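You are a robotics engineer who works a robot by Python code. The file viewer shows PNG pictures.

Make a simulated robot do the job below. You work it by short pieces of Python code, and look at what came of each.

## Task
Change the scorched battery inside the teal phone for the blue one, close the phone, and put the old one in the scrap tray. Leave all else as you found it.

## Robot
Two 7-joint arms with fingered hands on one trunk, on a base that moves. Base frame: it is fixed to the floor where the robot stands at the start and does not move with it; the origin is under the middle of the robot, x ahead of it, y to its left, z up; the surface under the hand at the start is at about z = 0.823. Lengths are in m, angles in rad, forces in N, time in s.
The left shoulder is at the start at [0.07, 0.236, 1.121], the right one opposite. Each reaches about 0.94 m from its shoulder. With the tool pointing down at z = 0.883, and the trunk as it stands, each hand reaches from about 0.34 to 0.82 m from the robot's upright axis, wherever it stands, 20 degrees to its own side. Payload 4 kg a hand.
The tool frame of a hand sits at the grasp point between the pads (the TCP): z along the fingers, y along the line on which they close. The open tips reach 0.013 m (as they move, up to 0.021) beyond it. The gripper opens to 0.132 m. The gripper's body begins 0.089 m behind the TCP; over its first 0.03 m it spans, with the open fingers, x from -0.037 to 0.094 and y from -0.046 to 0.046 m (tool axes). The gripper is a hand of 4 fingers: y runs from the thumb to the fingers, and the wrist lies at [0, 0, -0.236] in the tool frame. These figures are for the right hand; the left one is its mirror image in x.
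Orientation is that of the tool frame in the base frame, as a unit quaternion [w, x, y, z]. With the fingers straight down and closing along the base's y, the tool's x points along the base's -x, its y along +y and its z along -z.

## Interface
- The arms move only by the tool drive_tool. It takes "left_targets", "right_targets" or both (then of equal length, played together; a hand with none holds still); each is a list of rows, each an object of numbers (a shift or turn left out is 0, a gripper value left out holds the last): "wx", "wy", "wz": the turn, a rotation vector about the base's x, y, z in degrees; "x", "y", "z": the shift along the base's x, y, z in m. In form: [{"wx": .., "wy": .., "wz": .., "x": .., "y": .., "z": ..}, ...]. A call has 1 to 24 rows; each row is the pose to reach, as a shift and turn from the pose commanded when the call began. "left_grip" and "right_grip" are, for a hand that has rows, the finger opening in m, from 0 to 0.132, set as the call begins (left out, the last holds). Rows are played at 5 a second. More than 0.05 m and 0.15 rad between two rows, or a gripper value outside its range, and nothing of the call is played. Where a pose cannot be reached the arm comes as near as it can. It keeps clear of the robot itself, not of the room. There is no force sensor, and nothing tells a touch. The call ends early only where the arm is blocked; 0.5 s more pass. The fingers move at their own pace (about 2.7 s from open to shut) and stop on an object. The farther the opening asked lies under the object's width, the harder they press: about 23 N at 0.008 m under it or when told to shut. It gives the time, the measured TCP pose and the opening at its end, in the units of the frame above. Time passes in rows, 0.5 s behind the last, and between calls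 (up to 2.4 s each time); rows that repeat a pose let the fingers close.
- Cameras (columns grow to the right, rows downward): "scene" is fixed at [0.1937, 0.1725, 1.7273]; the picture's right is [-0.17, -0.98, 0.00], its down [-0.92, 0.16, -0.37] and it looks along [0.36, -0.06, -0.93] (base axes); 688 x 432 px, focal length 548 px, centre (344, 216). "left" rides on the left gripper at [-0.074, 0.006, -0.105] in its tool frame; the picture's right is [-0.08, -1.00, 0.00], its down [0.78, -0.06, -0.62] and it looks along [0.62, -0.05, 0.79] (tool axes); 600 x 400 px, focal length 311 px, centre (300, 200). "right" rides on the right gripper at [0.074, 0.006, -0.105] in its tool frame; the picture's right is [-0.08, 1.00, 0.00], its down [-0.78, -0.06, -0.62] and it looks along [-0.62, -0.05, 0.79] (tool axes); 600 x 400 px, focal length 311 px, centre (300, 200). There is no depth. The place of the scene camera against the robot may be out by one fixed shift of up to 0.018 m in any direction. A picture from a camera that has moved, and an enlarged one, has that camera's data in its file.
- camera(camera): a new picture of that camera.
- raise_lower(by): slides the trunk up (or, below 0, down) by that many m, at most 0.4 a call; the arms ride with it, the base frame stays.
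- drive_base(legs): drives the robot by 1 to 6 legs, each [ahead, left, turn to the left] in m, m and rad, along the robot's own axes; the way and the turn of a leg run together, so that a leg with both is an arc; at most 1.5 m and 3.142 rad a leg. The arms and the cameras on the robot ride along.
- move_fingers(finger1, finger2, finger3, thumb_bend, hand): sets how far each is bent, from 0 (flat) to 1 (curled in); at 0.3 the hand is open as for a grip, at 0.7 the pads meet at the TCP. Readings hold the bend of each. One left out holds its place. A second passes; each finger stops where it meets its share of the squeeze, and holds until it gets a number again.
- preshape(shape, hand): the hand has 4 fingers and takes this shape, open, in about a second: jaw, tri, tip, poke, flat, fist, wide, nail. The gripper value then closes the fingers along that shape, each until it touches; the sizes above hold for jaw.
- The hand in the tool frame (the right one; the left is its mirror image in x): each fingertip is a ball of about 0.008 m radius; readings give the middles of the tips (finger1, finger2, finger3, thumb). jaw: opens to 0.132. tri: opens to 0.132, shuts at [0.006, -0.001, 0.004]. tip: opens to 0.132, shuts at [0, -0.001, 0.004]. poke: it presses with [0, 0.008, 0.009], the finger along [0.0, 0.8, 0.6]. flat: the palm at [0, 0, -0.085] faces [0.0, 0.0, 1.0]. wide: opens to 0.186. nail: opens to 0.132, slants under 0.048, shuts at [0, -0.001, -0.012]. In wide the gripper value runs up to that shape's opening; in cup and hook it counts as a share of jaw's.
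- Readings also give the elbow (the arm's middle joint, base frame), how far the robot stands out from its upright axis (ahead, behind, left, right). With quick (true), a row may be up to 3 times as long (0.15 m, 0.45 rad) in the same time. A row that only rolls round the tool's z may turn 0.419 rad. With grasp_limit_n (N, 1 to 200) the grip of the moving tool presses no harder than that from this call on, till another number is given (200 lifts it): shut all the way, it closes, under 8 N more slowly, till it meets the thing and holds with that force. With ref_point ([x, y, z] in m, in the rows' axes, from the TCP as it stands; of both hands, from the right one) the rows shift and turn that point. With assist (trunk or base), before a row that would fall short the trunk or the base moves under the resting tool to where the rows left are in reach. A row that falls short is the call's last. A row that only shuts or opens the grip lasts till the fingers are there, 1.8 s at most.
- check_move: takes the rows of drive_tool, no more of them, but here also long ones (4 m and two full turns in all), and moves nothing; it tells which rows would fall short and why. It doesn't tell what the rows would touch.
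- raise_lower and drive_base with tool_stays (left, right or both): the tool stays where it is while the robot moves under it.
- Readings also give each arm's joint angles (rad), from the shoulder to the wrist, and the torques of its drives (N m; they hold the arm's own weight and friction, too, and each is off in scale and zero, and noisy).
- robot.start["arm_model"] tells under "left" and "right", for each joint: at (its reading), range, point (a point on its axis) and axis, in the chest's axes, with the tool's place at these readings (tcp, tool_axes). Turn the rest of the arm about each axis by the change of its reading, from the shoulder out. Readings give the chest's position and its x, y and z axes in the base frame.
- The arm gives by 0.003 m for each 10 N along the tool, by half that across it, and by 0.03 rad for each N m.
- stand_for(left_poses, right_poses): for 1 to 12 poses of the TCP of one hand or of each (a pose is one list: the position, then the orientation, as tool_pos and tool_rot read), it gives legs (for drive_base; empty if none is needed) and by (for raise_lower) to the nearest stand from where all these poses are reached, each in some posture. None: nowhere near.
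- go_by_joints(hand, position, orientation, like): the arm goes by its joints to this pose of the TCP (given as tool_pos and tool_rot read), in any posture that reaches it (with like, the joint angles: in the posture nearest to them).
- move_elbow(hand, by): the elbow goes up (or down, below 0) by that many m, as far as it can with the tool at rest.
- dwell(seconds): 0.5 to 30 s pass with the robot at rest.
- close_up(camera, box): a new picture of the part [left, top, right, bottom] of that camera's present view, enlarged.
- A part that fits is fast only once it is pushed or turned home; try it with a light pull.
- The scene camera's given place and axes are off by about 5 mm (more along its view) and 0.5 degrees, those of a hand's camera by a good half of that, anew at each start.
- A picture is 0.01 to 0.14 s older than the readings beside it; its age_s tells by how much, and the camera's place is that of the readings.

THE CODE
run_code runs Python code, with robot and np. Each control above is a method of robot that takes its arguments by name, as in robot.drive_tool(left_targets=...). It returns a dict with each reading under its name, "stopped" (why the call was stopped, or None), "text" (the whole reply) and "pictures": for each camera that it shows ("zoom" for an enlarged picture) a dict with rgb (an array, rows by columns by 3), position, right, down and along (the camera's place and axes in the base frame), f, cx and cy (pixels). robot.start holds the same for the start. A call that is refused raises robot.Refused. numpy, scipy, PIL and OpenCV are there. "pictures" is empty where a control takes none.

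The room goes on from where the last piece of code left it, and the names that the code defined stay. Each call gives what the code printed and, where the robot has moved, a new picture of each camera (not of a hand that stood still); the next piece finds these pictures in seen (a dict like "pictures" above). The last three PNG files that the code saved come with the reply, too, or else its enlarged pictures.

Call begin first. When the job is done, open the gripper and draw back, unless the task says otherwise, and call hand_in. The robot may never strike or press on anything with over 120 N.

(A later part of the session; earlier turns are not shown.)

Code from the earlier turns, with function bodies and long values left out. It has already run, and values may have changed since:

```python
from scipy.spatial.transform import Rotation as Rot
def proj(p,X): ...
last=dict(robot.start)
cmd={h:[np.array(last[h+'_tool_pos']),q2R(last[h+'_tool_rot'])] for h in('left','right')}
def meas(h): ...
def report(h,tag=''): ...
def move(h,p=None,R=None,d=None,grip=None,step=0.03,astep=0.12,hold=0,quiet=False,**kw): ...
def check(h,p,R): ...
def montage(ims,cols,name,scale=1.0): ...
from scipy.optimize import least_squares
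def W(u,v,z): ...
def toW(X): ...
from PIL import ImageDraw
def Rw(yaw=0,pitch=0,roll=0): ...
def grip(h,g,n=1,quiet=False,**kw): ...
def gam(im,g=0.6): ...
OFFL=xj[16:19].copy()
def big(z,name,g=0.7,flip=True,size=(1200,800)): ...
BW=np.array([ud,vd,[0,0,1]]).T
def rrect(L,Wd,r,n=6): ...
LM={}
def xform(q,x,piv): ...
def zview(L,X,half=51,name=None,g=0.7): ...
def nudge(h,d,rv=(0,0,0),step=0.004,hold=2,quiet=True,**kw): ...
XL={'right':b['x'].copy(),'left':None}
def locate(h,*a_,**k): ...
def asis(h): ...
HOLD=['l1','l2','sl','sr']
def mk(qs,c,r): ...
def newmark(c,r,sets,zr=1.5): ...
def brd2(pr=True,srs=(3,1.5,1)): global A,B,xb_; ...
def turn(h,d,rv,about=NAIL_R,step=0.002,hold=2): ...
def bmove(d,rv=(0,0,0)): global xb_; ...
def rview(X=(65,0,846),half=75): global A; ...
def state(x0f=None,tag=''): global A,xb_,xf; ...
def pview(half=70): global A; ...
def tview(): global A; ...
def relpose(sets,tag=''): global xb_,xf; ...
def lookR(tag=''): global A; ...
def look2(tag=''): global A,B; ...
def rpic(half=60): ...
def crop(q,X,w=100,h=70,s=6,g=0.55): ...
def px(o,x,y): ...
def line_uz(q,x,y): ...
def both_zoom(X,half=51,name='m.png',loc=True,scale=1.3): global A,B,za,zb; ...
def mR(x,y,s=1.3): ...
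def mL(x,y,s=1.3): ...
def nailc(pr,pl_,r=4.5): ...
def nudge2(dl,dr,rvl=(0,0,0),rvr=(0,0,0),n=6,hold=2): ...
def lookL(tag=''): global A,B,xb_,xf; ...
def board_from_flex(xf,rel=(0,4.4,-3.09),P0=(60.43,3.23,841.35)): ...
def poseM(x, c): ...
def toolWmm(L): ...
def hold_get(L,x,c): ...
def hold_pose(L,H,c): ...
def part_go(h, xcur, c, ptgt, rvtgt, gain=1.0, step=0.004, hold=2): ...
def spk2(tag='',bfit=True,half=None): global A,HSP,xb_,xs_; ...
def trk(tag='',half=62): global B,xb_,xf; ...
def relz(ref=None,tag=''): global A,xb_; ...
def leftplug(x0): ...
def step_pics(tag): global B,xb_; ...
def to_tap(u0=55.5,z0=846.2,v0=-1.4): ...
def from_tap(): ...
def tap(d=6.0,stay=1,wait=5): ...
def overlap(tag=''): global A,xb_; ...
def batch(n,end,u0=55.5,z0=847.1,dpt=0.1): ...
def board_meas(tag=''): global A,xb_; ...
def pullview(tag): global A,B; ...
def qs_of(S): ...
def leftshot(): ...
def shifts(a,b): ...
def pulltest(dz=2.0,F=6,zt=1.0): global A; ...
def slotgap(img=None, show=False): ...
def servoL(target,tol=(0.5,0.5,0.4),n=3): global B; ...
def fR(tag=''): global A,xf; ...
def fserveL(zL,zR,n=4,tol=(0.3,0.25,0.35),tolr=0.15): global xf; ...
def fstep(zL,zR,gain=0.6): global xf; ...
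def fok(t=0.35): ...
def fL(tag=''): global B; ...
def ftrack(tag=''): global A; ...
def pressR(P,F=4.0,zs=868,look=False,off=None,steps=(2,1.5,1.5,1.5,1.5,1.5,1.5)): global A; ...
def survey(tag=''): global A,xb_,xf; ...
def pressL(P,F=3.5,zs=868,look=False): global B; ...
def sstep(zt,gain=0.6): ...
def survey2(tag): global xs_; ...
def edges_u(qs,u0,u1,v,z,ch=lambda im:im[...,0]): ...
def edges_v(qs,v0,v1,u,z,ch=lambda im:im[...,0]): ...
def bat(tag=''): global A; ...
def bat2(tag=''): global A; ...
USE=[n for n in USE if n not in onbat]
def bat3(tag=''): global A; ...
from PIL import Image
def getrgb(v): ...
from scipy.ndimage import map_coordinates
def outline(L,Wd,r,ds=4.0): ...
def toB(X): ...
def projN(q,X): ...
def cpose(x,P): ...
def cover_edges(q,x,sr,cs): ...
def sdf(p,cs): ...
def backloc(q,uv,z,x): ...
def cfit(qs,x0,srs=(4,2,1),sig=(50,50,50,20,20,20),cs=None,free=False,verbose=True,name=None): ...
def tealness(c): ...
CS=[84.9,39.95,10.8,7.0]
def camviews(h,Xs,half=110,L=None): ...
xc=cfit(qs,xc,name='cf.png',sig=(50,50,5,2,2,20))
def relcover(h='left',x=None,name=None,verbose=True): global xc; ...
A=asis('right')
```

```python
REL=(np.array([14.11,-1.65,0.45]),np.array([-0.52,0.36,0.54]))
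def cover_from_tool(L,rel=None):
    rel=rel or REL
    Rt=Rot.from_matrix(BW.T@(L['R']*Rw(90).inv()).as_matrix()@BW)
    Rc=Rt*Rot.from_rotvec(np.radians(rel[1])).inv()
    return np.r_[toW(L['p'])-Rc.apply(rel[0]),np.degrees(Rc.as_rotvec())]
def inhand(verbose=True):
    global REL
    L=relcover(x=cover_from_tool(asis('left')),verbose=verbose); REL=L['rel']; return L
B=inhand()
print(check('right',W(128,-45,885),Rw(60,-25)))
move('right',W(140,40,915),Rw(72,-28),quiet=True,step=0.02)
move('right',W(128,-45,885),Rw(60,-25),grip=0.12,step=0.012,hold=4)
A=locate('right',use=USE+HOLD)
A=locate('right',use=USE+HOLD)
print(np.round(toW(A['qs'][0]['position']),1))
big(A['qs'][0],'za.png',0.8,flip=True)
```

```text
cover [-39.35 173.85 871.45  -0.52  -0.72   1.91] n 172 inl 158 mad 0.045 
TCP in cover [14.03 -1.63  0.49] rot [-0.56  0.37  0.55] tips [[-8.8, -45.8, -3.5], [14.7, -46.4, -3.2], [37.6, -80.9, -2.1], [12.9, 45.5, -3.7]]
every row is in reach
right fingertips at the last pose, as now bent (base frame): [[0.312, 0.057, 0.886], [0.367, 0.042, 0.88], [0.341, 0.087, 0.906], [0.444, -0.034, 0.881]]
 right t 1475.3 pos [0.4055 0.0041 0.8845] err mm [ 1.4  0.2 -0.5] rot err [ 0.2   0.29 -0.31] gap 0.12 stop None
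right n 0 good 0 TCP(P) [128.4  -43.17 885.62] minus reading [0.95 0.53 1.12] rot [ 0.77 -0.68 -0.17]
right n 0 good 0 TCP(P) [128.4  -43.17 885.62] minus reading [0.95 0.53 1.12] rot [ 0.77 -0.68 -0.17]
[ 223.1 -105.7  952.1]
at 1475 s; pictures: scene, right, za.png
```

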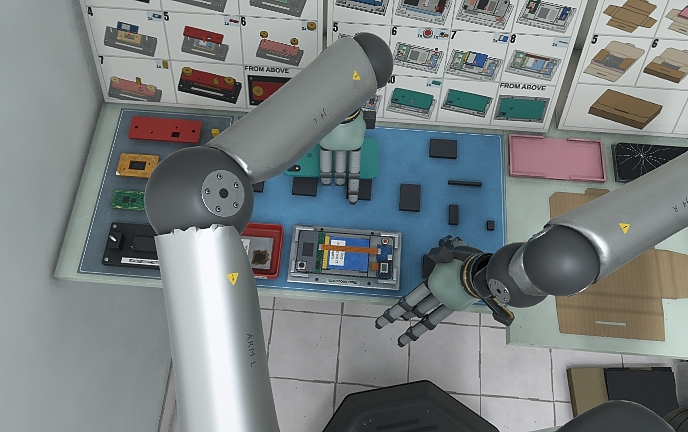

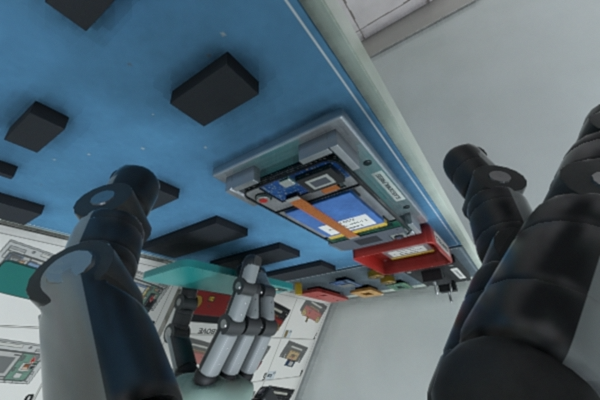

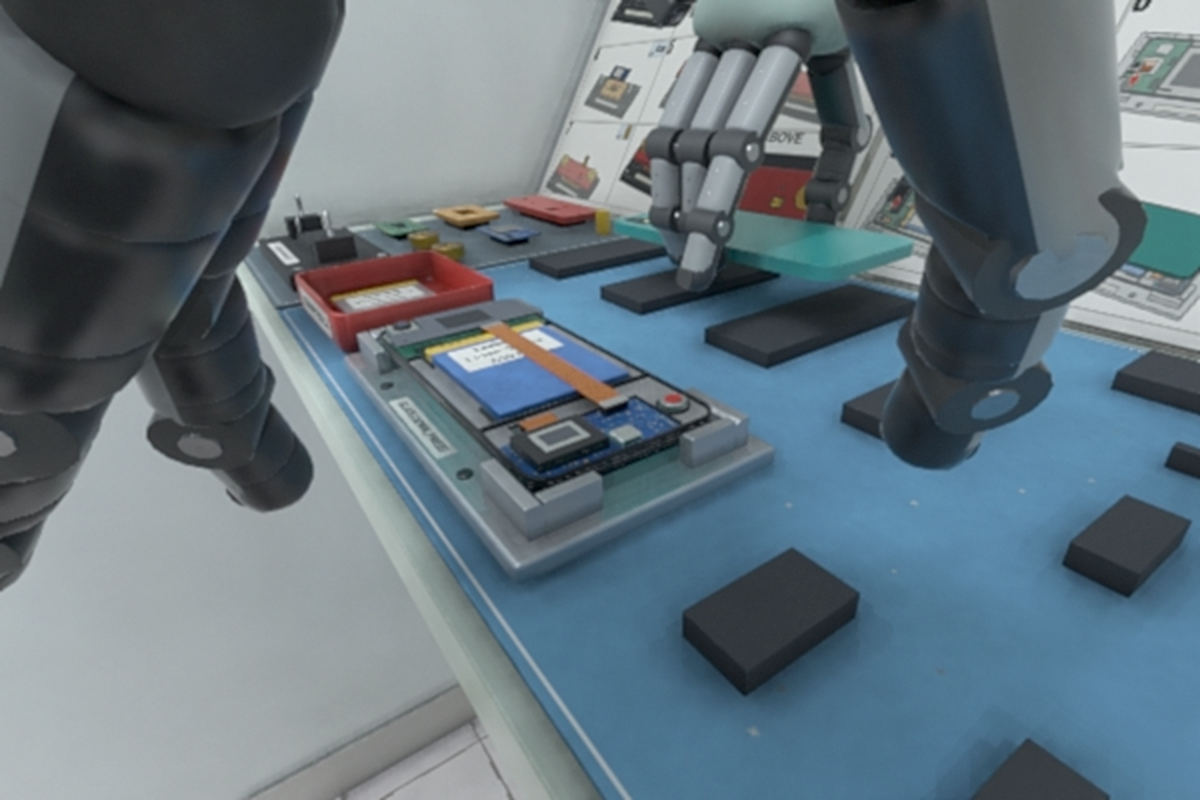

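```python
def overlay(q,name,pts=None,outl=None,flip=True,g=0.8,s=2):
    im=Image.fromarray(gam(q['rgb'],g)).resize((600*s,400*s),Image.BICUBIC)
    if flip: im=im.rotate(180)
    d=ImageDraw.Draw(im); f=(lambda uv:((600-uv[0])*s,(400-uv[1])*s)) if flip else (lambda uv:(uv[0]*s,uv[1]*s))
    for n,X in (pts or {}).items():
        u,v=f(proj(q,W(*X))); d.ellipse([u-3,v-3,u+3,v+3],outline=(255,255,0)); d.text((u+4,v-10),n,fill=(255,255,0))
    for P_ in (outl or []):
        uv,a=projN(q,P_); d.line([f(p) for p in uv],fill=(255,0,255),width=1)
    if name: im.save(name)
    return np.array(im)
za=zview(A,W(20,0,843),half=130)
overlay(za,'za.png',{n:LM[n]['c'] for n in USE+HOLD})
print(XL)
```

```text
{'right': array([-0.0006,  0.0002,  0.0014, -0.0148, -0.0102, -0.003 ]), 'left': array([ 0.0054,  0.0049, -0.0005, -0.0209,  0.003 , -0.0134])}
at 1475 s; pictures: za.png
```

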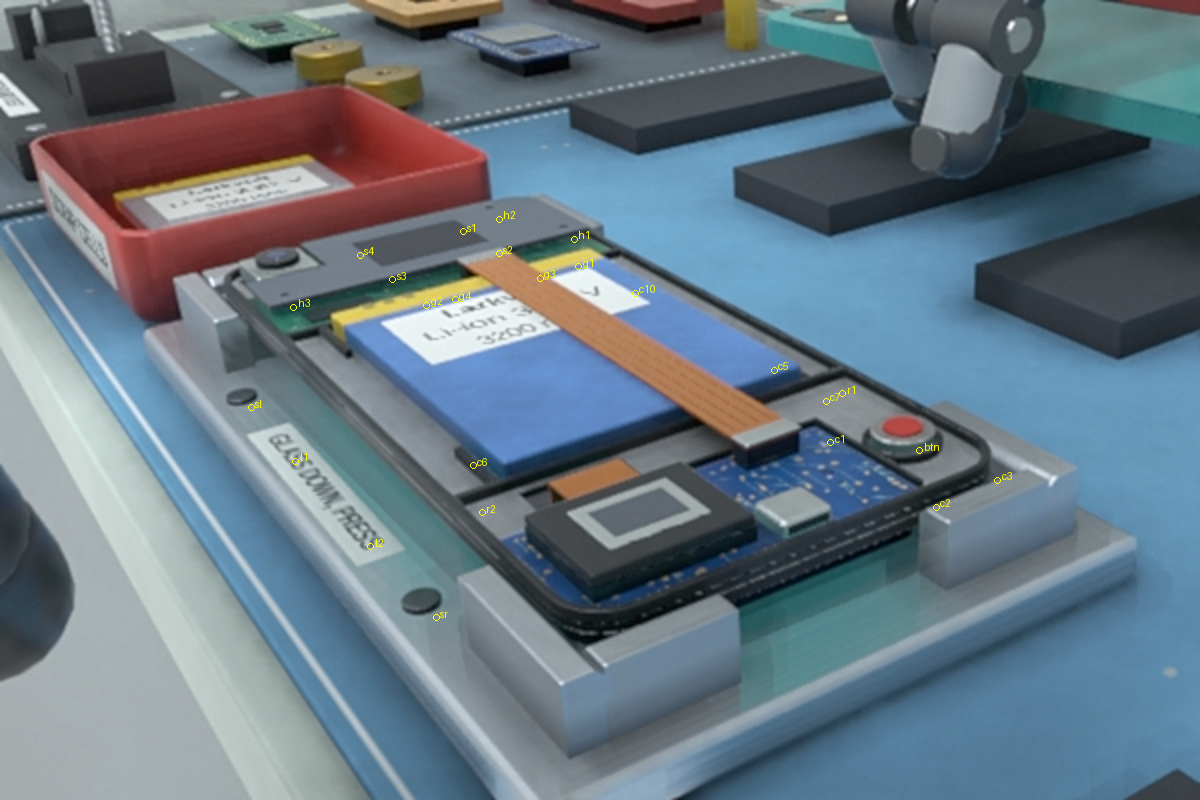

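```python
def seed(L,q,obs,s=2,flip=True):
    piv=q['position']
    def res(y):
        qq=xform(q,y,piv)
        return np.concatenate([proj(qq,W(*LM[n]['c']))-(np.array([600-u/s,400-v/s]) if flip else np.array([u/s,v/s])) for n,(u,v) in obs.items()]+[y[:3]/0.004,y[3:]/0.01])
    r=least_squares(res,np.zeros(6),x_scale=0.001); print(np.round(r.fun,1))
    y=r.x; Rn=Rot.from_rotvec(y[3:])*Rot.from_rotvec(L['x'][3:])
    return np.r_[L['x'][:3]+y[:3],Rn.as_rotvec()]
x0=seed(A,za,dict(h3=(285,296),h1=(564,226),h2=(490,207),sl=(242,397),sr=(421,600),btn=(902,429)))
A=locate('right',use=USE+HOLD+['k1','k2','k3','k4'],x0=x0,keep=False)
A=locate('right',use=USE+HOLD+['k1','k2','k3','k4'],x0=A['x'],keep=False)
za=zview(A,W(20,0,843),half=130)
FR=np.c_[rrect(84.25,38.8,10,8),np.zeros(33)]; xF=np.array([1.3,2.0,842.8,0,0,-0.25])
overlay(za,'za.png',{n:LM[n]['c'] for n in USE+HOLD+['k1','k2','k3','k4']},[cpose(xF,FR)])
```

```text
[ 0.7  0.1  0.  -0.2  0.1 -0.3 -0.2  0.5 -0.3  0.2 -0.2 -0.5  0.3 -1.1
 -0.4  0.6  1.   0.2]
right n 17 good 15 TCP(P) [133.14 -43.1  883.93] minus reading [ 5.7   0.6  -0.57] rot [ 0.32 -0.52 -0.23]
right n 17 good 15 TCP(P) [133.13 -43.1  883.92] minus reading [ 5.69  0.6  -0.58] rot [ 0.32 -0.52 -0.23]
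at 1475 s; pictures: za.png
```

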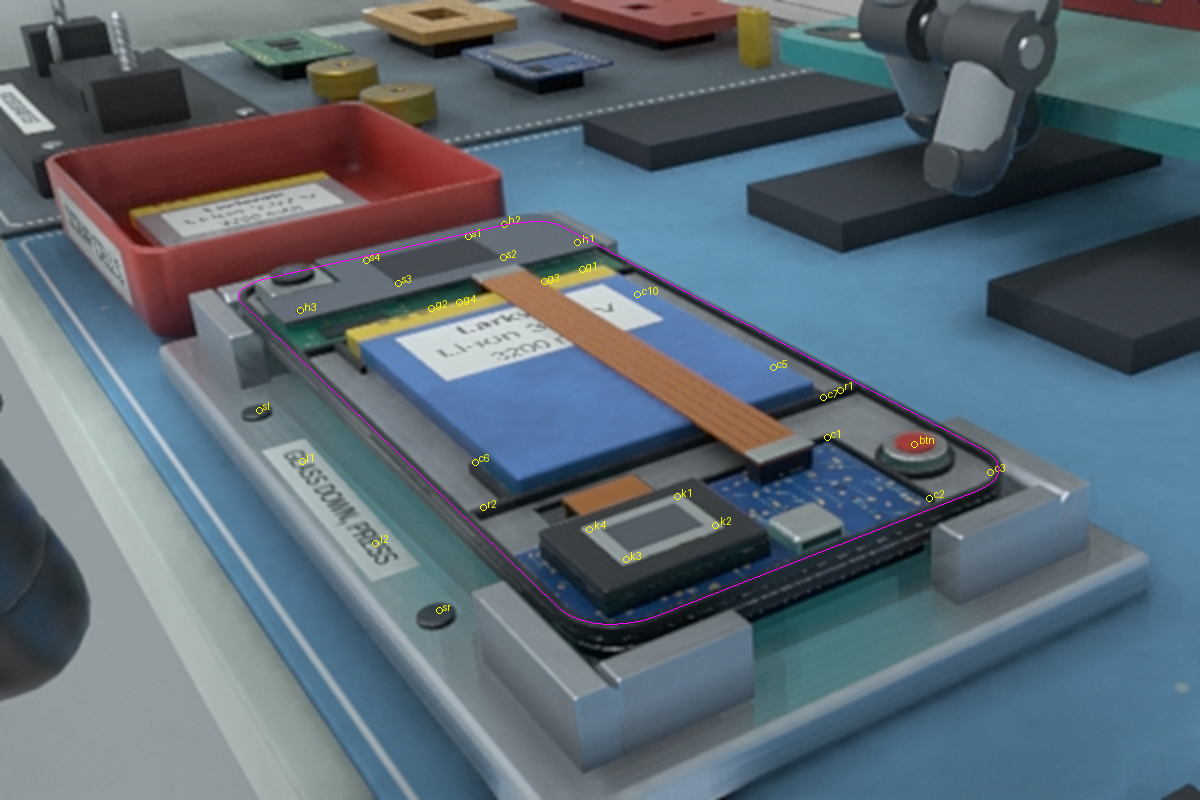

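```python
AO=A
xF=np.array([1.3,2.0,842.0,0,0,-0.25])
rimq=[zview(AO,W(*X),half=50) for X in ((75,-30,843),(80,30,843),(-60,-35,843),(10,-36,843),(20,40,843),(85,0,842))]
ims=[overlay(q,None,None,[cpose(xF,FR)],g=0.55,s=1) for q in rimq]
montage(ims,2,'m.png',scale=1.2)
```

```text
at 1475 s; pictures: m.png
```

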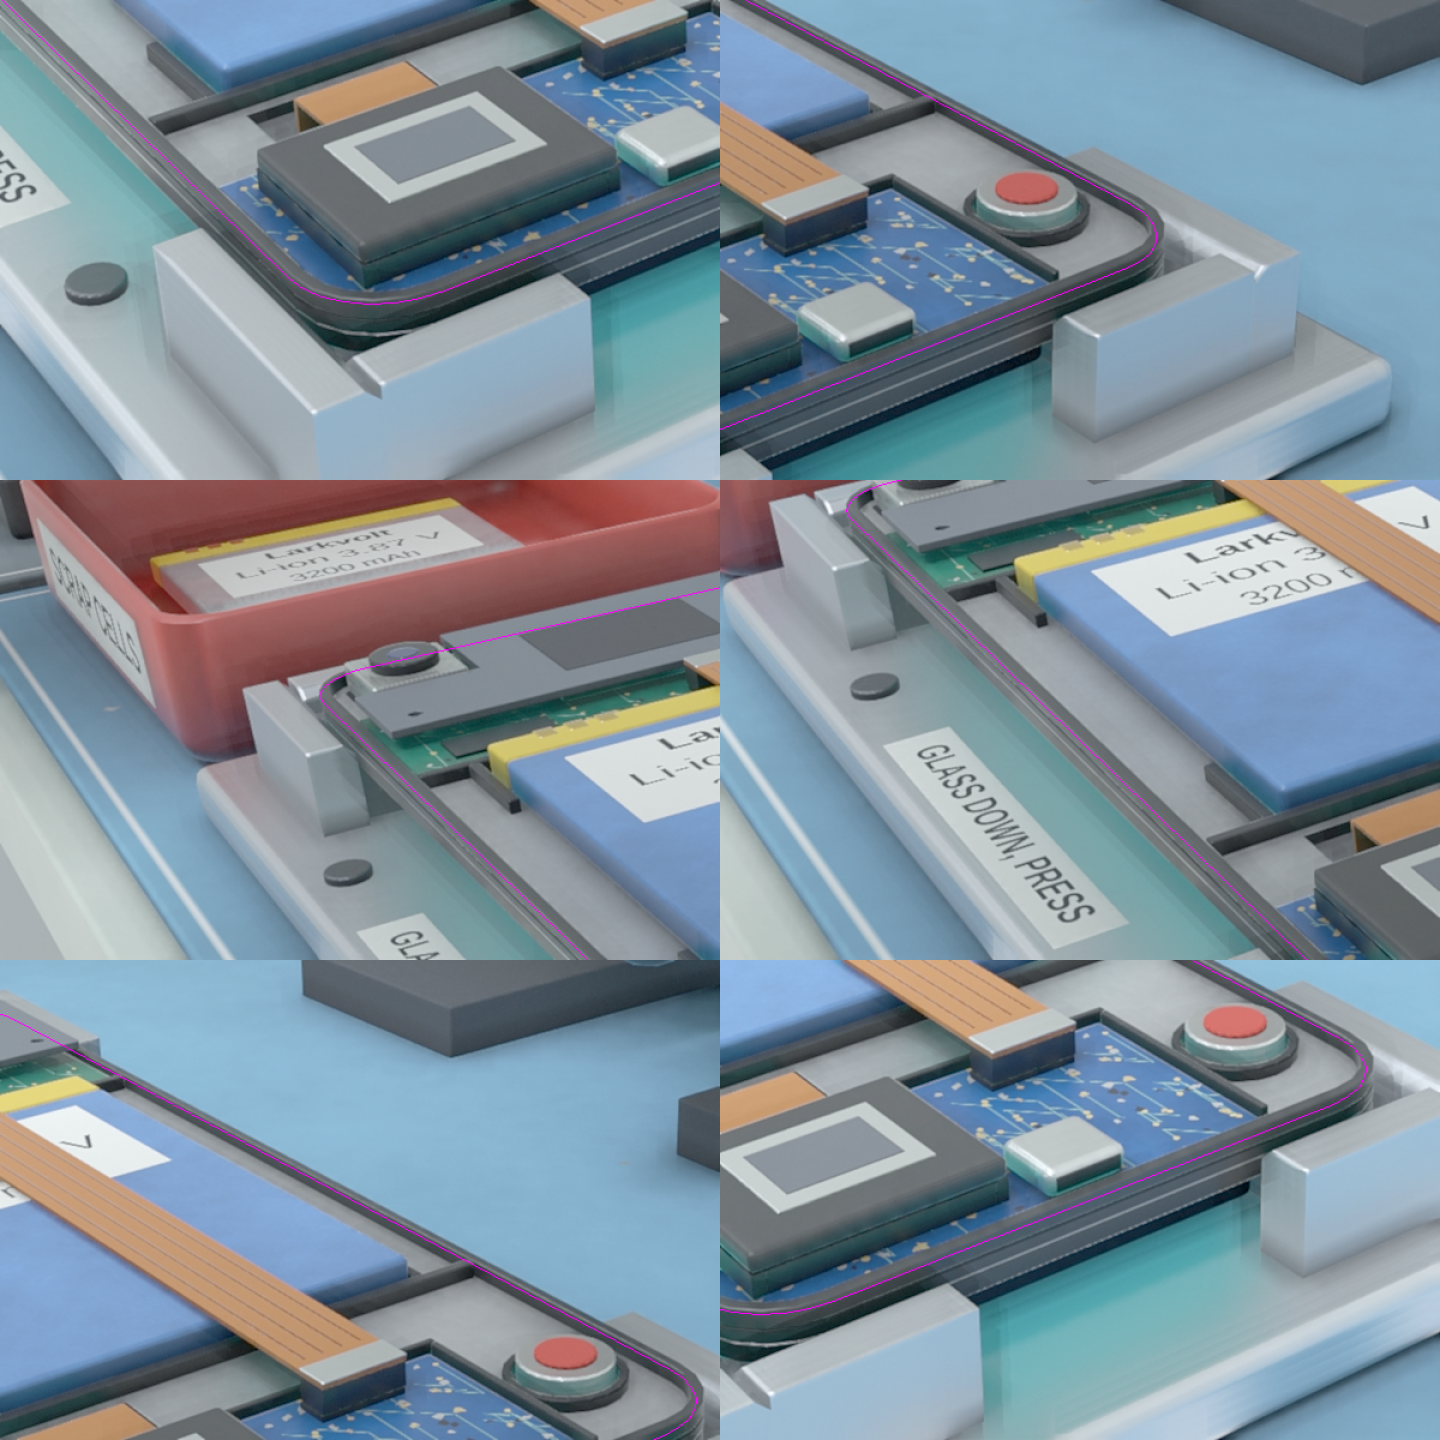

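```python
def cgo(xnow,xt,gain=1.0,step=0.004,hold=2):
    p,R=cmd['left']; dR=Rot.from_rotvec(np.radians(xt[3:]))*Rot.from_rotvec(np.radians(xnow[3:])).inv()
    rv=dR.as_rotvec()*(gain if np.isscalar(gain) else np.array(gain[3:])); d=(np.array(xt[:3])-xnow[:3])*(gain if np.isscalar(gain) else np.array(gain[:3]))
    arm=Rot.from_rotvec(np.radians(xnow[3:])).apply(REL[0])
    d=d+Rot.from_rotvec(rv).apply(arm)-arm
    nudge('left',d,np.degrees(rv),step=step,hold=hold)
xT=np.array([1.4,2.1,849.4,0,0,-0.25])
x=cover_from_tool(asis('left'))
nudge('left',[0,0,12],step=0.005,hold=0)
x[2]+=12
cgo(x,xT+[0,0,34,0,0,0],step=0.012)
x=cover_from_tool(asis('left')); print(np.round(x,2))
cgo(x,xT+[0,0,17,0,0,0],step=0.005)
B=inhand()
def obs_cover(x0,name=None,srs=(5,2,1),sig=(50,50,50,20,20,20),verbose=True):
    global oq
    oq=[zview(AO,toB(cpose(x0,np.array(p,float))),half=hf) for p,hf in (((70,-28,-5),62),((70,25,-5),55),((-60,-25,-3),45),((-60,25,0),45),((15,-38,-5),55),((20,35,0),50))]
    return cfit(oq,x0,srs=srs,sig=sig,name=name,verbose=verbose)
print('right moved',np.round((meas('right')[0]-AO['zs'][0]['tool'][0])*1000,2))
xo=obs_cover(xc,name='cf.png')
```

```text
[  0.93   2.62 882.83  -0.15  -0.16  -0.12]
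cover [ -0.35   1.94 867.13   0.01  -0.16  -0.64] n 165 inl 149 mad 0.044 
TCP in cover [13.79 -1.62  0.54] rot [-0.52  0.35  0.63] tips [[-9.0, -45.8, -3.5], [14.6, -46.4, -3.2], [37.4, -80.9, -2.1], [12.5, 45.5, -3.6]]
right moved [0.1 0.2 0. ]
cover [107.91 -28.35 901.02  -9.48  -7.79  -9.7 ] n 37 inl 32 mad 0.112
at 1481 s; pictures: scene, left, cf.png
```

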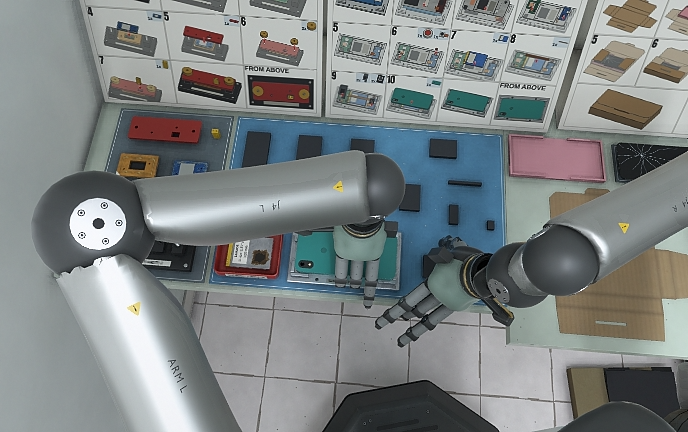

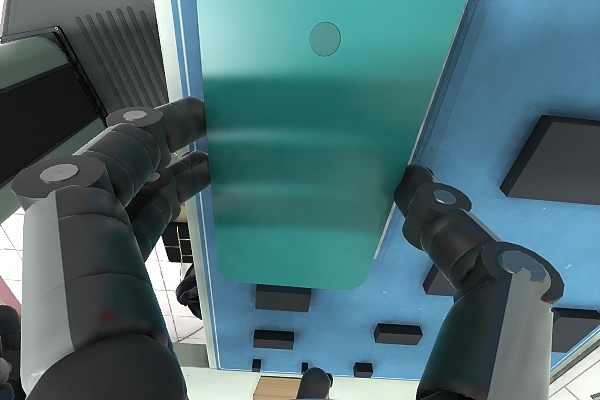

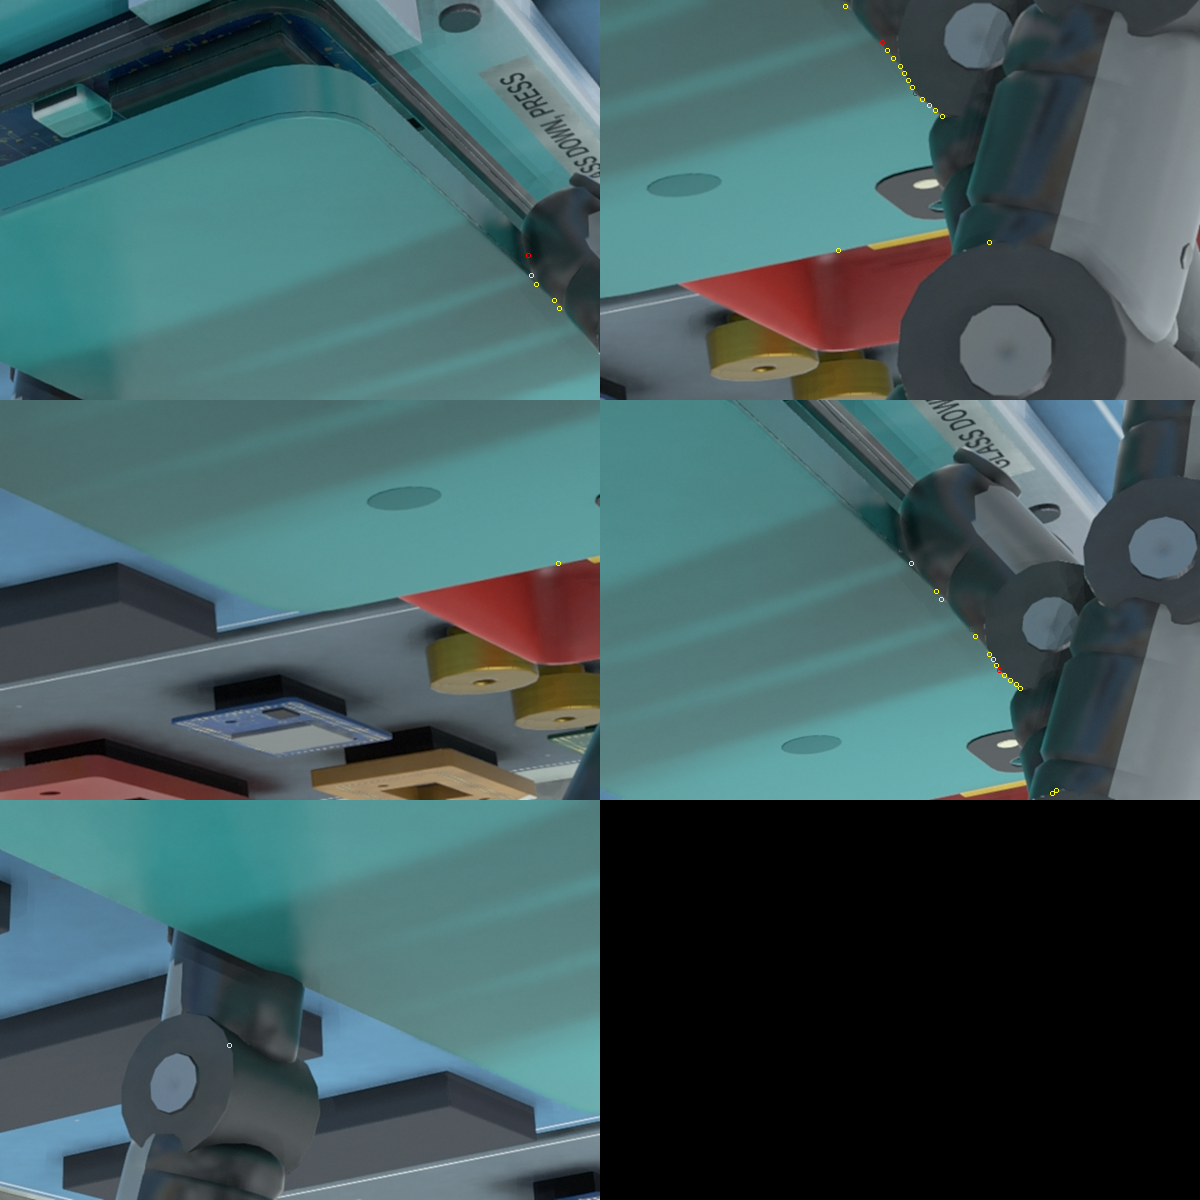

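```python
def covlines(x,cs=None):
    cs=cs or CS; r=rrect(*cs[:3],10)
    return [cpose(x,np.c_[r,np.zeros(len(r))]),cpose(x,np.c_[r,np.full(len(r),-cs[3])])]
zw=zview(AO,W(25,0,855),half=125)
overlay(zw,'za.png',{'fp':cpose(xc,np.array([-38.7,0,0])),'fl':cpose(xc,np.array([-59.6,-27,0]))},covlines(xc)+[cpose(xF,FR)])
big(zw,'zb.png',0.8,flip=True)
```

```text
at 1481 s; pictures: za.png, zb.png
```

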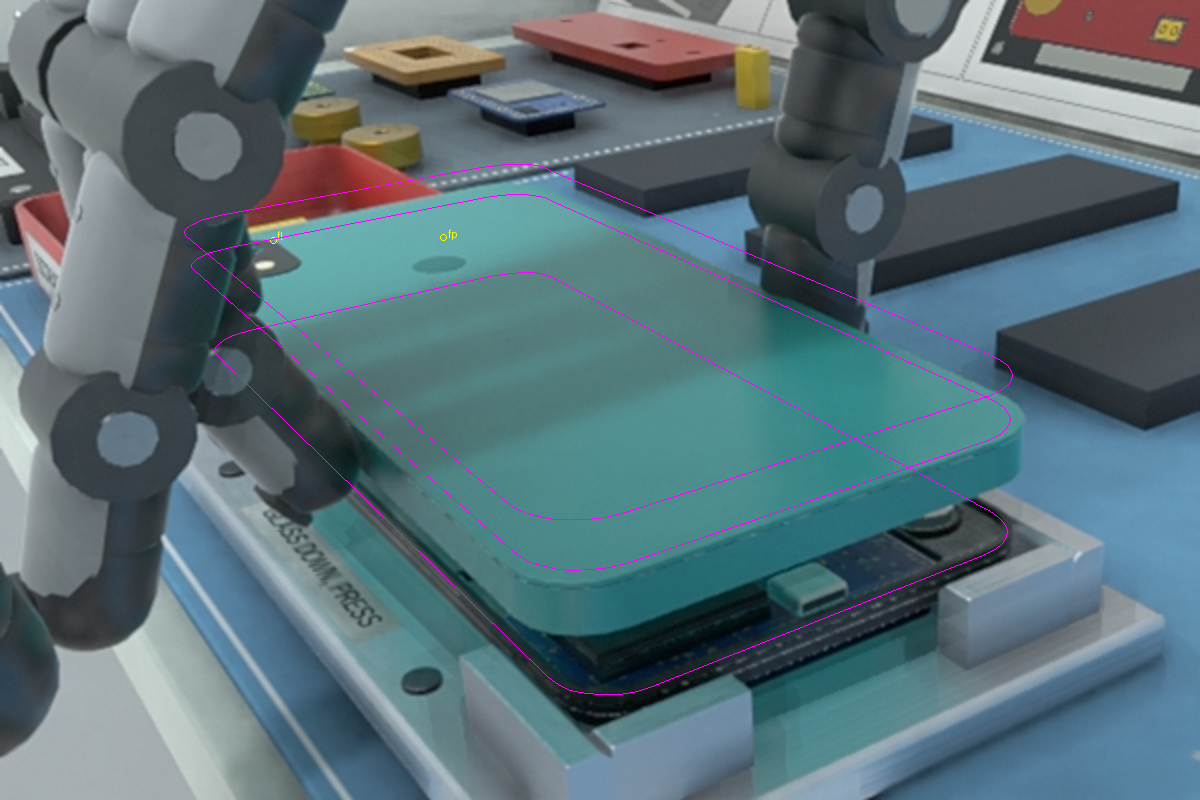

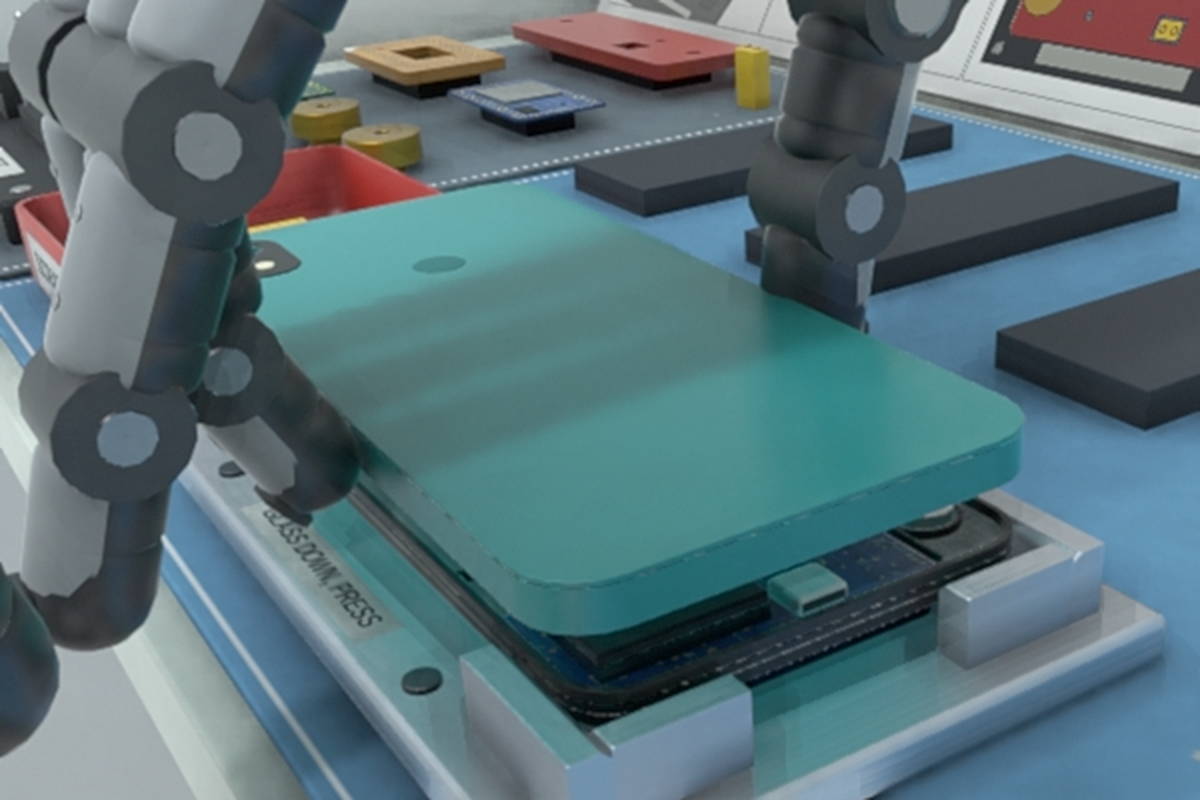

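```python
from scipy.ndimage import gaussian_filter1d
def unfl(p,s=2): return np.array([600-p[0]/s,400-p[1]/s])
def seedcover(q,x0,top,bot,pts):
    T_=np.array([unfl(p) for p in top]); B_=np.array([unfl(p) for p in bot])
    def res(x):
        return np.concatenate([sdf(backloc(q,T_,np.zeros(len(T_)),x),CS),sdf(backloc(q,B_,np.full(len(B_),-CS[3]),x),CS)]+[backloc(q,unfl(p)[None],np.zeros(1),x)[0]-m for p,m in pts]+[(x[3:]-x0[3:])/1.0])
    s=least_squares(res,x0,loss='soft_l1'); print(np.round(s.x,2),np.round(s.fun,1)); return s.x
xo=seedcover(zw,xc,[(600,213),(900,348),(1000,394),(1024,420),(350,208),(440,192),(400,475),(480,552),(700,548),(900,474),(560,585)],[(700,602),(900,520),(570,636)],[((439,264),[-38.7,0]),((264,264),[-59.6,-27])])
def grad_edges(q,x,srpx,cs):
    P,N=outline(*cs[:3],ds=3.0); cam=Rot.from_rotvec(np.radians(x[3:6])).inv().apply(toW(q['position'])-x[:3])
    im=q['rgb'].astype(float); H,Wi=im.shape[:2]; ob=[]
    for p,n in zip(P,N):
        side=(cam[:2]-p)@n>0; z=-cs[3] if side else 0; t=np.array([-n[1],n[0]])
        X=np.array([[*p,z],[*(p+t*0.6),z],[*(p+n*0.5),z]]); uv,a=projN(q,cpose(x,X))
        if a.min()<0.02: continue
        tt=uv[1]-uv[0]; nn=np.array([-tt[1],tt[0]]); nn/=np.linalg.norm(nn); nn*=np.sign(nn@(uv[2]-uv[0]))
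        k=q['f']/a[0]/1000; sr=srpx*k
        s=np.arange(-sr-5,sr+5,0.25); pp=uv[0]+s[:,None]*nn
        if pp.min()<4 or pp[:,0].max()>Wi-4 or pp[:,1].max()>H-4: continue
        c=np.mean([np.stack([map_coordinates(im[...,j],[pp[:,1]+w*tt[1]-0.5,pp[:,0]+w*tt[0]-0.5],order=1) for j in range(3)],-1) for w in (-1,-0.5,0,0.5,1)],0)
        g=np.linalg.norm(gaussian_filter1d(c,3,axis=0,order=1),axis=1); i=np.argmax(g[18:-18])+18
        if g[i]<0.7 or i in (18,len(g)-19): continue
        ci=c[max(i-16,0)]
        if not(ci[1]>ci[0]*1.12+2 and ci[1]>ci[2]*0.86): continue
        ob.append((pp[i],z,k))
    return ob
def gcfit(qs,x0,srs=(1.2,0.6,0.35),sig=(50,50,50,20,20,20),xp=None,cs=None,free=False,verbose=True,name=None):
    cs=list(cs or CS); x=np.array(x0,float); xp=x.copy() if xp is None else np.array(xp,float)
    for sr in srs:
        obs=[(q,grad_edges(q,x,sr,cs)) for q in qs]; obs=[(q,np.array([o[0] for o in ob]),np.array([o[1] for o in ob])) for q,ob in obs if len(ob)]
        def res(y):
            c=cs if not free else [*cs[:3],y[6]] if free=='h' else list(y[6:10])
            return np.concatenate([sdf(backloc(q,uv,np.where(z<0,-c[3],0),y[:6]),c) for q,uv,z in obs]+[(y[:6]-xp)/np.array(sig)*0.5])
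        y0=x if not free else np.r_[x,cs[3]] if free=='h' else np.r_[x,cs]
        s=least_squares(res,y0,loss='cauchy',f_scale=max(0.2,sr/2)); x=s.x[:6]
        if free=='h': cs[3]=s.x[6]
        elif free: cs=list(s.x[6:])
    e=s.fun[:-6]
    if verbose: print('cover',np.round(x,2),'n',len(e),'inl',int((np.abs(e)<0.3).sum()),'mad',round(np.median(np.abs(e)),3), np.round(cs,2) if free else '')
    if name:
        ims=[]
        for q,uv,z in obs:
            im=Image.fromarray(gam(q['rgb'],0.8)); d=ImageDraw.Draw(im); r=sdf(backloc(q,uv,np.where(z<0,-cs[3],0),x),cs)
            for P_ in covlines(x,cs): d.line([tuple(p) for p in projN(q,P_)[0]],fill=(255,0,255))
            for (u,v),rr in zip(uv,r): d.ellipse([u-2,v-2,u+2,v+2],outline=(255,255,0) if abs(rr)<0.3 else (255,0,0))
            ims.append(np.array(im)[::-1,::-1])
        montage(ims[:6],2,name,scale=1.15)
    return (x,cs) if free else x
def obs_views(x0):
    return [zview(AO,toB(cpose(x0,np.array(p,float))),half=hf) for p,hf in (((72,-30,-6),55),((75,25,-4),55),((-65,-20,-3),45),((-60,25,0),45),((35,-38,-6),50),((25,35,0),50))]
oq=obs_views(xo)
xo,cs_=gcfit(oq,xo,free='h',name='cf.png')
xo2,cs2=gcfit(oq,xo,cs=cs_,free=True,srs=(0.5,0.35),sig=(50,50,0.2,20,20,20))
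```

```text
[  8.97  -4.13 865.46   0.51   0.17  -0.87] [-0.5  0.3  0.2 -0.2  0.9 -0.4  0.1  0.3  0.2 -0.7  0.3  0.8 -1.   0.2
  1.1  0.1 -0.2  0.8  0.5  0.3 -0.2]
cover [  6.63  -2.45 864.11   0.7    0.17  -0.55] n 210 inl 205 mad 0.056 [84.9  39.95 10.8   7.45]
cover [  6.48  -2.46 864.11   0.81   0.03  -0.77] n 207 inl 201 mad 0.044 [85.44 39.83 11.01  7.4 ]
at 1481 s; pictures: cf.png
```

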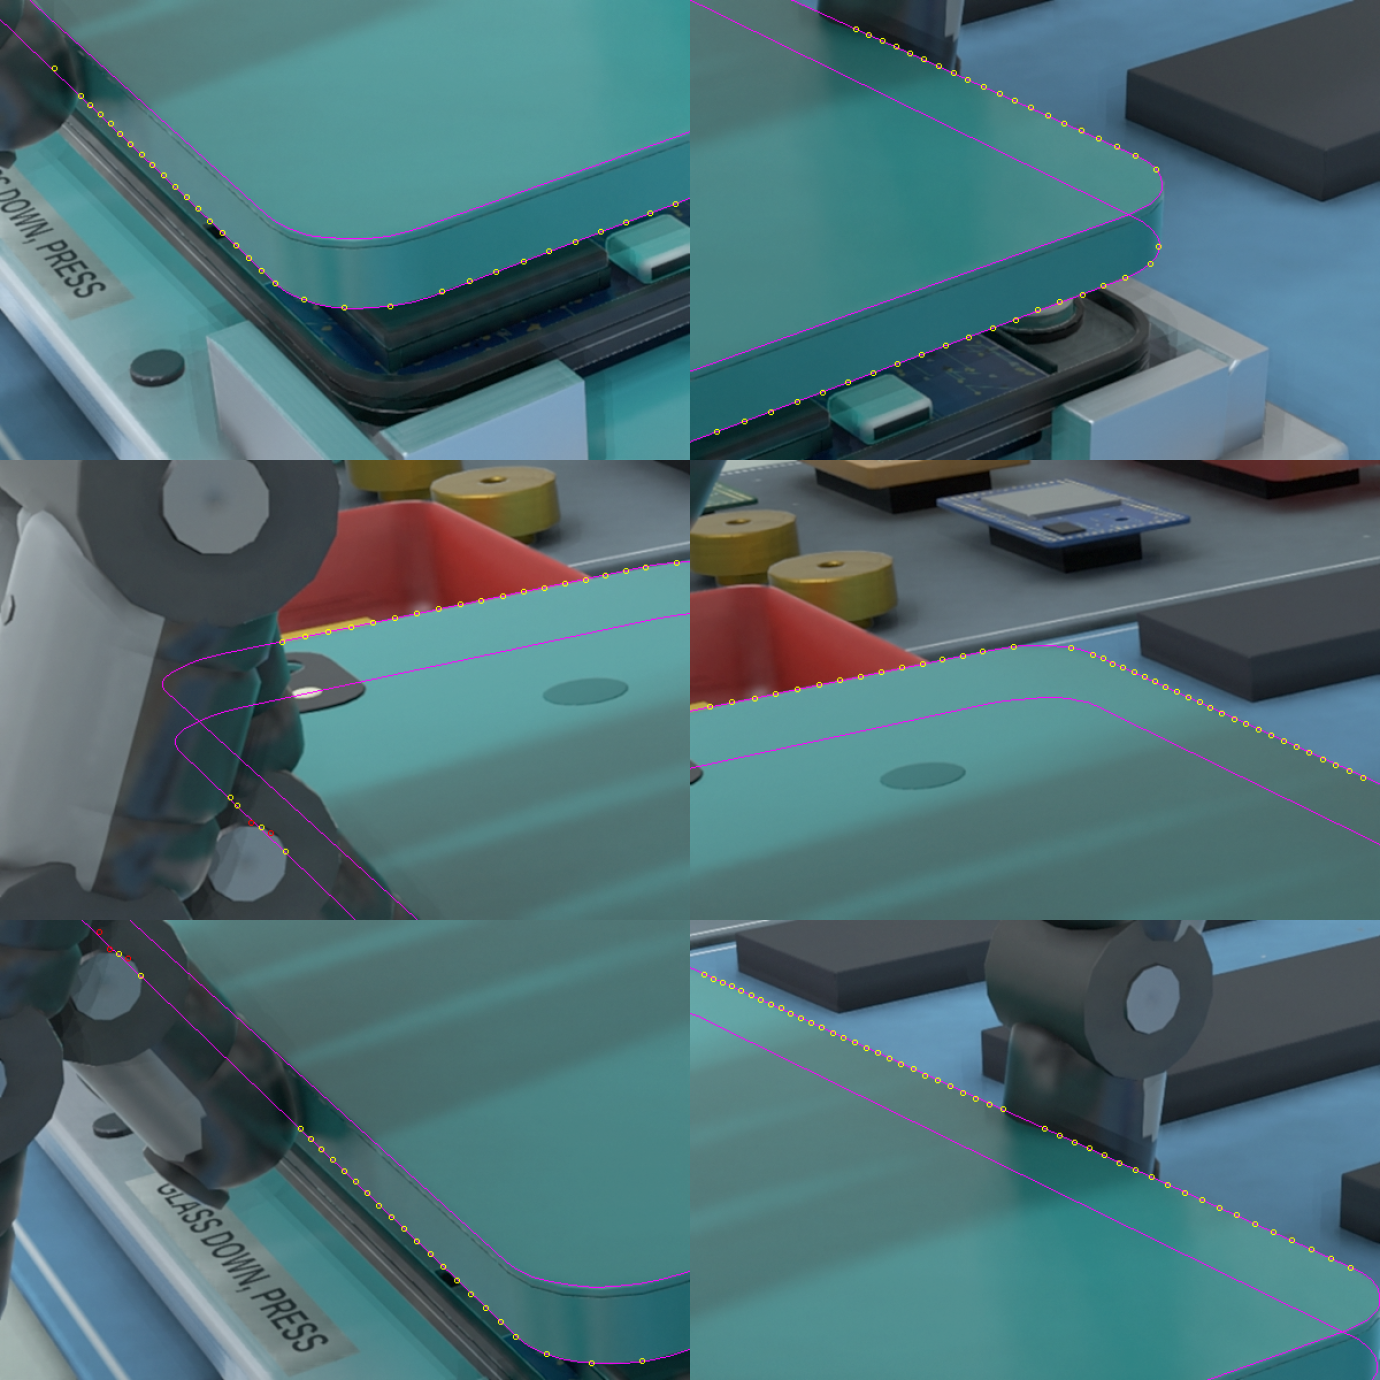

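```python
CS=[85.4,39.85,11.0,7.4]
print('cmd',np.round(toW(cmd['left'][0]-OFFL),1))
xo=gcfit(oq,xo)
nudge('left',[0,0,4],hold=0)
nudge('left',[-75,4,0],step=0.01,hold=2)
UB=USE+['k1','k2','k3','k4','e1','e2','e3','e4','bb','n8']
zw=zview(AO,W(-40,0,860),half=110)
x1=xo+[-75,4,4,0,0,0]
overlay(zw,'za.png',None,covlines(x1))
B=locate('left',use=UB,keep=False)
zb=zview(B,W(60,0,843),half=110)
overlay(zb,'zb.png',{n:LM[n]['c'] for n in UB},[cpose(xF,FR)],flip=False)
```

```text
cmd [ 19.5  -2.5 866.1]
cover [  6.48  -2.45 864.1    0.8    0.04  -0.74] n 207 inl 201 mad 0.045 
left n 11 good 7 TCP(P) [-57.83   5.17 869.65] minus reading [-2.64  3.7  -1.35] rot [ 0.68 -0.82 -2.67]
at 1484 s; pictures: scene, left, za.png, zb.png
```

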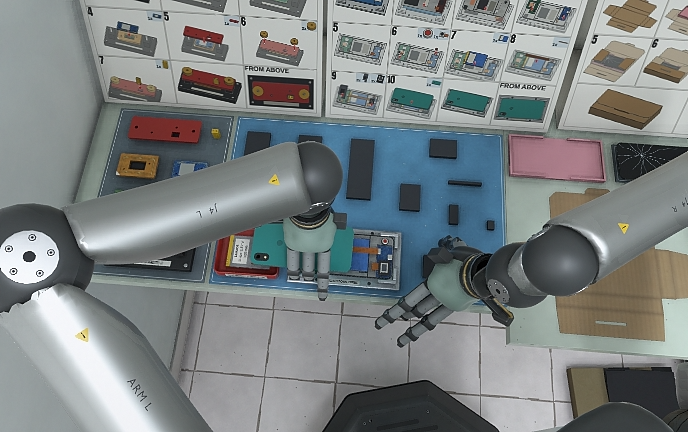

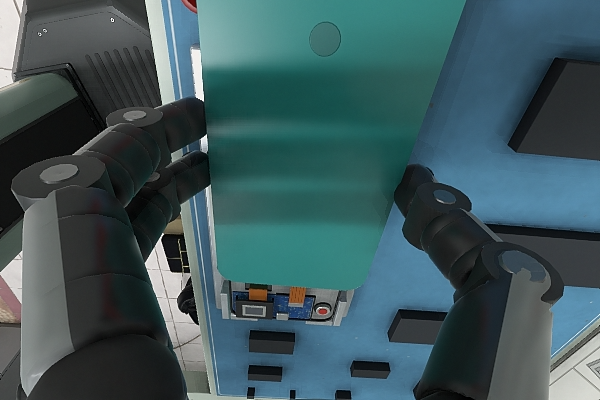

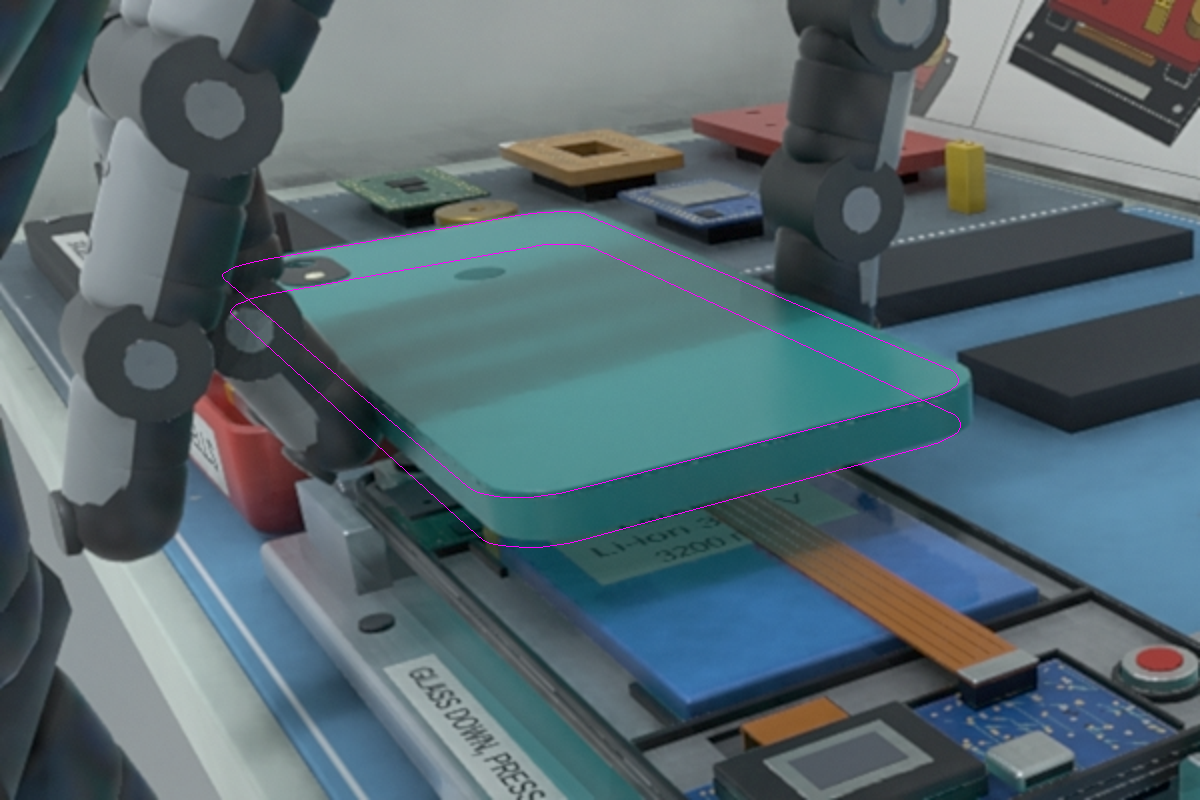

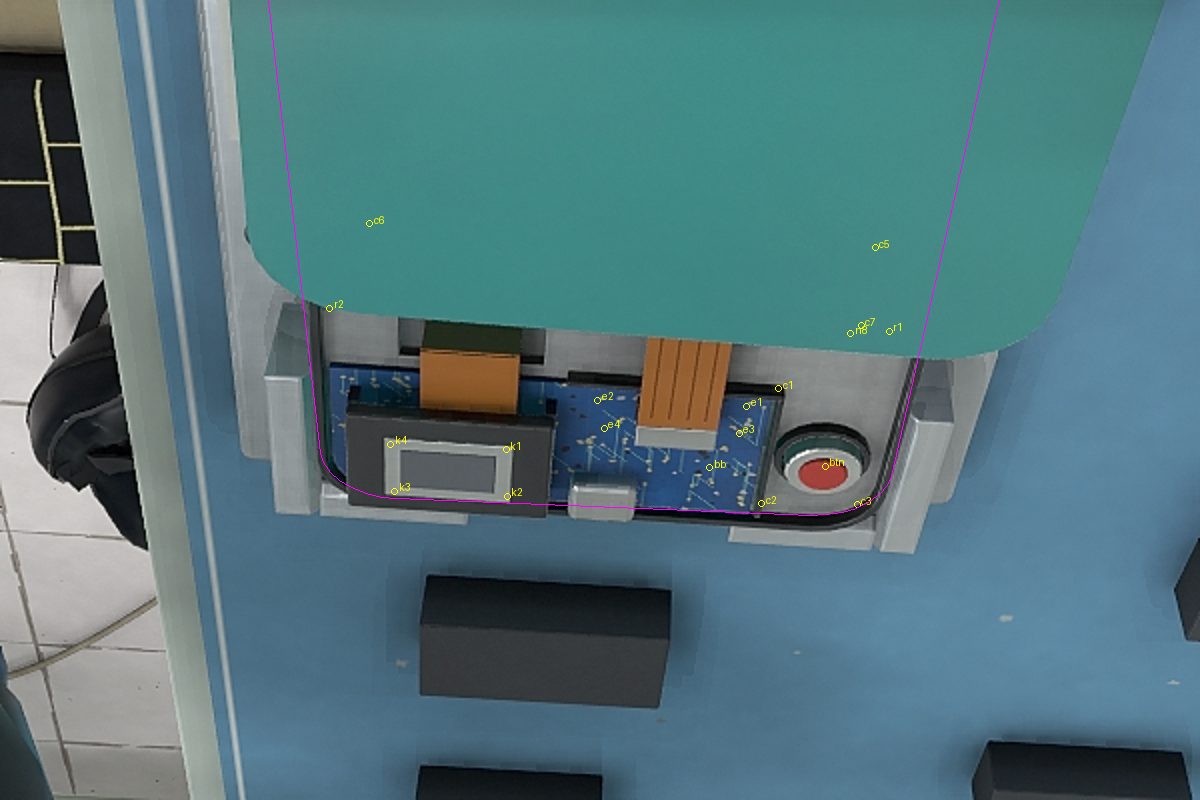

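```python
def obs_fit(x0,name=None,wide=True,sig=(50,50,50,20,20,20)):
    global oq
    if wide:
        zw=zview(AO,toB(cpose(x0,np.array([25.,0,-3]))),half=125)
        x0=gcfit([zw],x0,srs=(3,2,1),sig=(6,6,6,0.5,0.5,0.8),verbose=False)
    oq=obs_views(x0)
    return gcfit(oq,x0,name=name,sig=sig)
xo=obs_fit(x1+[0,2,0,0,0,0],name='cf.png')
B=inhand(); B_c=xc.copy()
def tie(q,xfrom,xto):
    Rw_=Rot.from_rotvec(np.radians(xto[3:]))*Rot.from_rotvec(np.radians(xfrom[3:])).inv()
    Rb=Rot.from_matrix(BW@Rw_.as_matrix()@BW.T); q=dict(q)
    q['position']=toB(xto[:3])+Rb.apply(q['position']-toB(xfrom[:3]))
    for k in('right','down','along'): q[k]=Rb.apply(q[k])
    return q
zb=tie(zview(B,W(65,0,843),half=80),xc,xo)
overlay(zb,'zb.png',{n:LM[n]['c'] for n in UB},[cpose(xF,FR)]+covlines(xo)[:1],flip=False)
```

```text
cover [-68.64   3.61 868.45   0.76  -0.06  -0.79] n 266 inl 252 mad 0.051 
cover [-73.14   8.24 870.79   0.1   -0.42  -0.67] n 161 inl 152 mad 0.043 
TCP in cover [14.85 -1.61  0.29] rot [-0.59  0.47  0.62] tips [[-7.9, -45.8, -3.7], [15.6, -46.3, -3.4], [38.5, -80.9, -2.3], [13.6, 45.5, -3.9]]
at 1484 s; pictures: cf.png, zb.png
```

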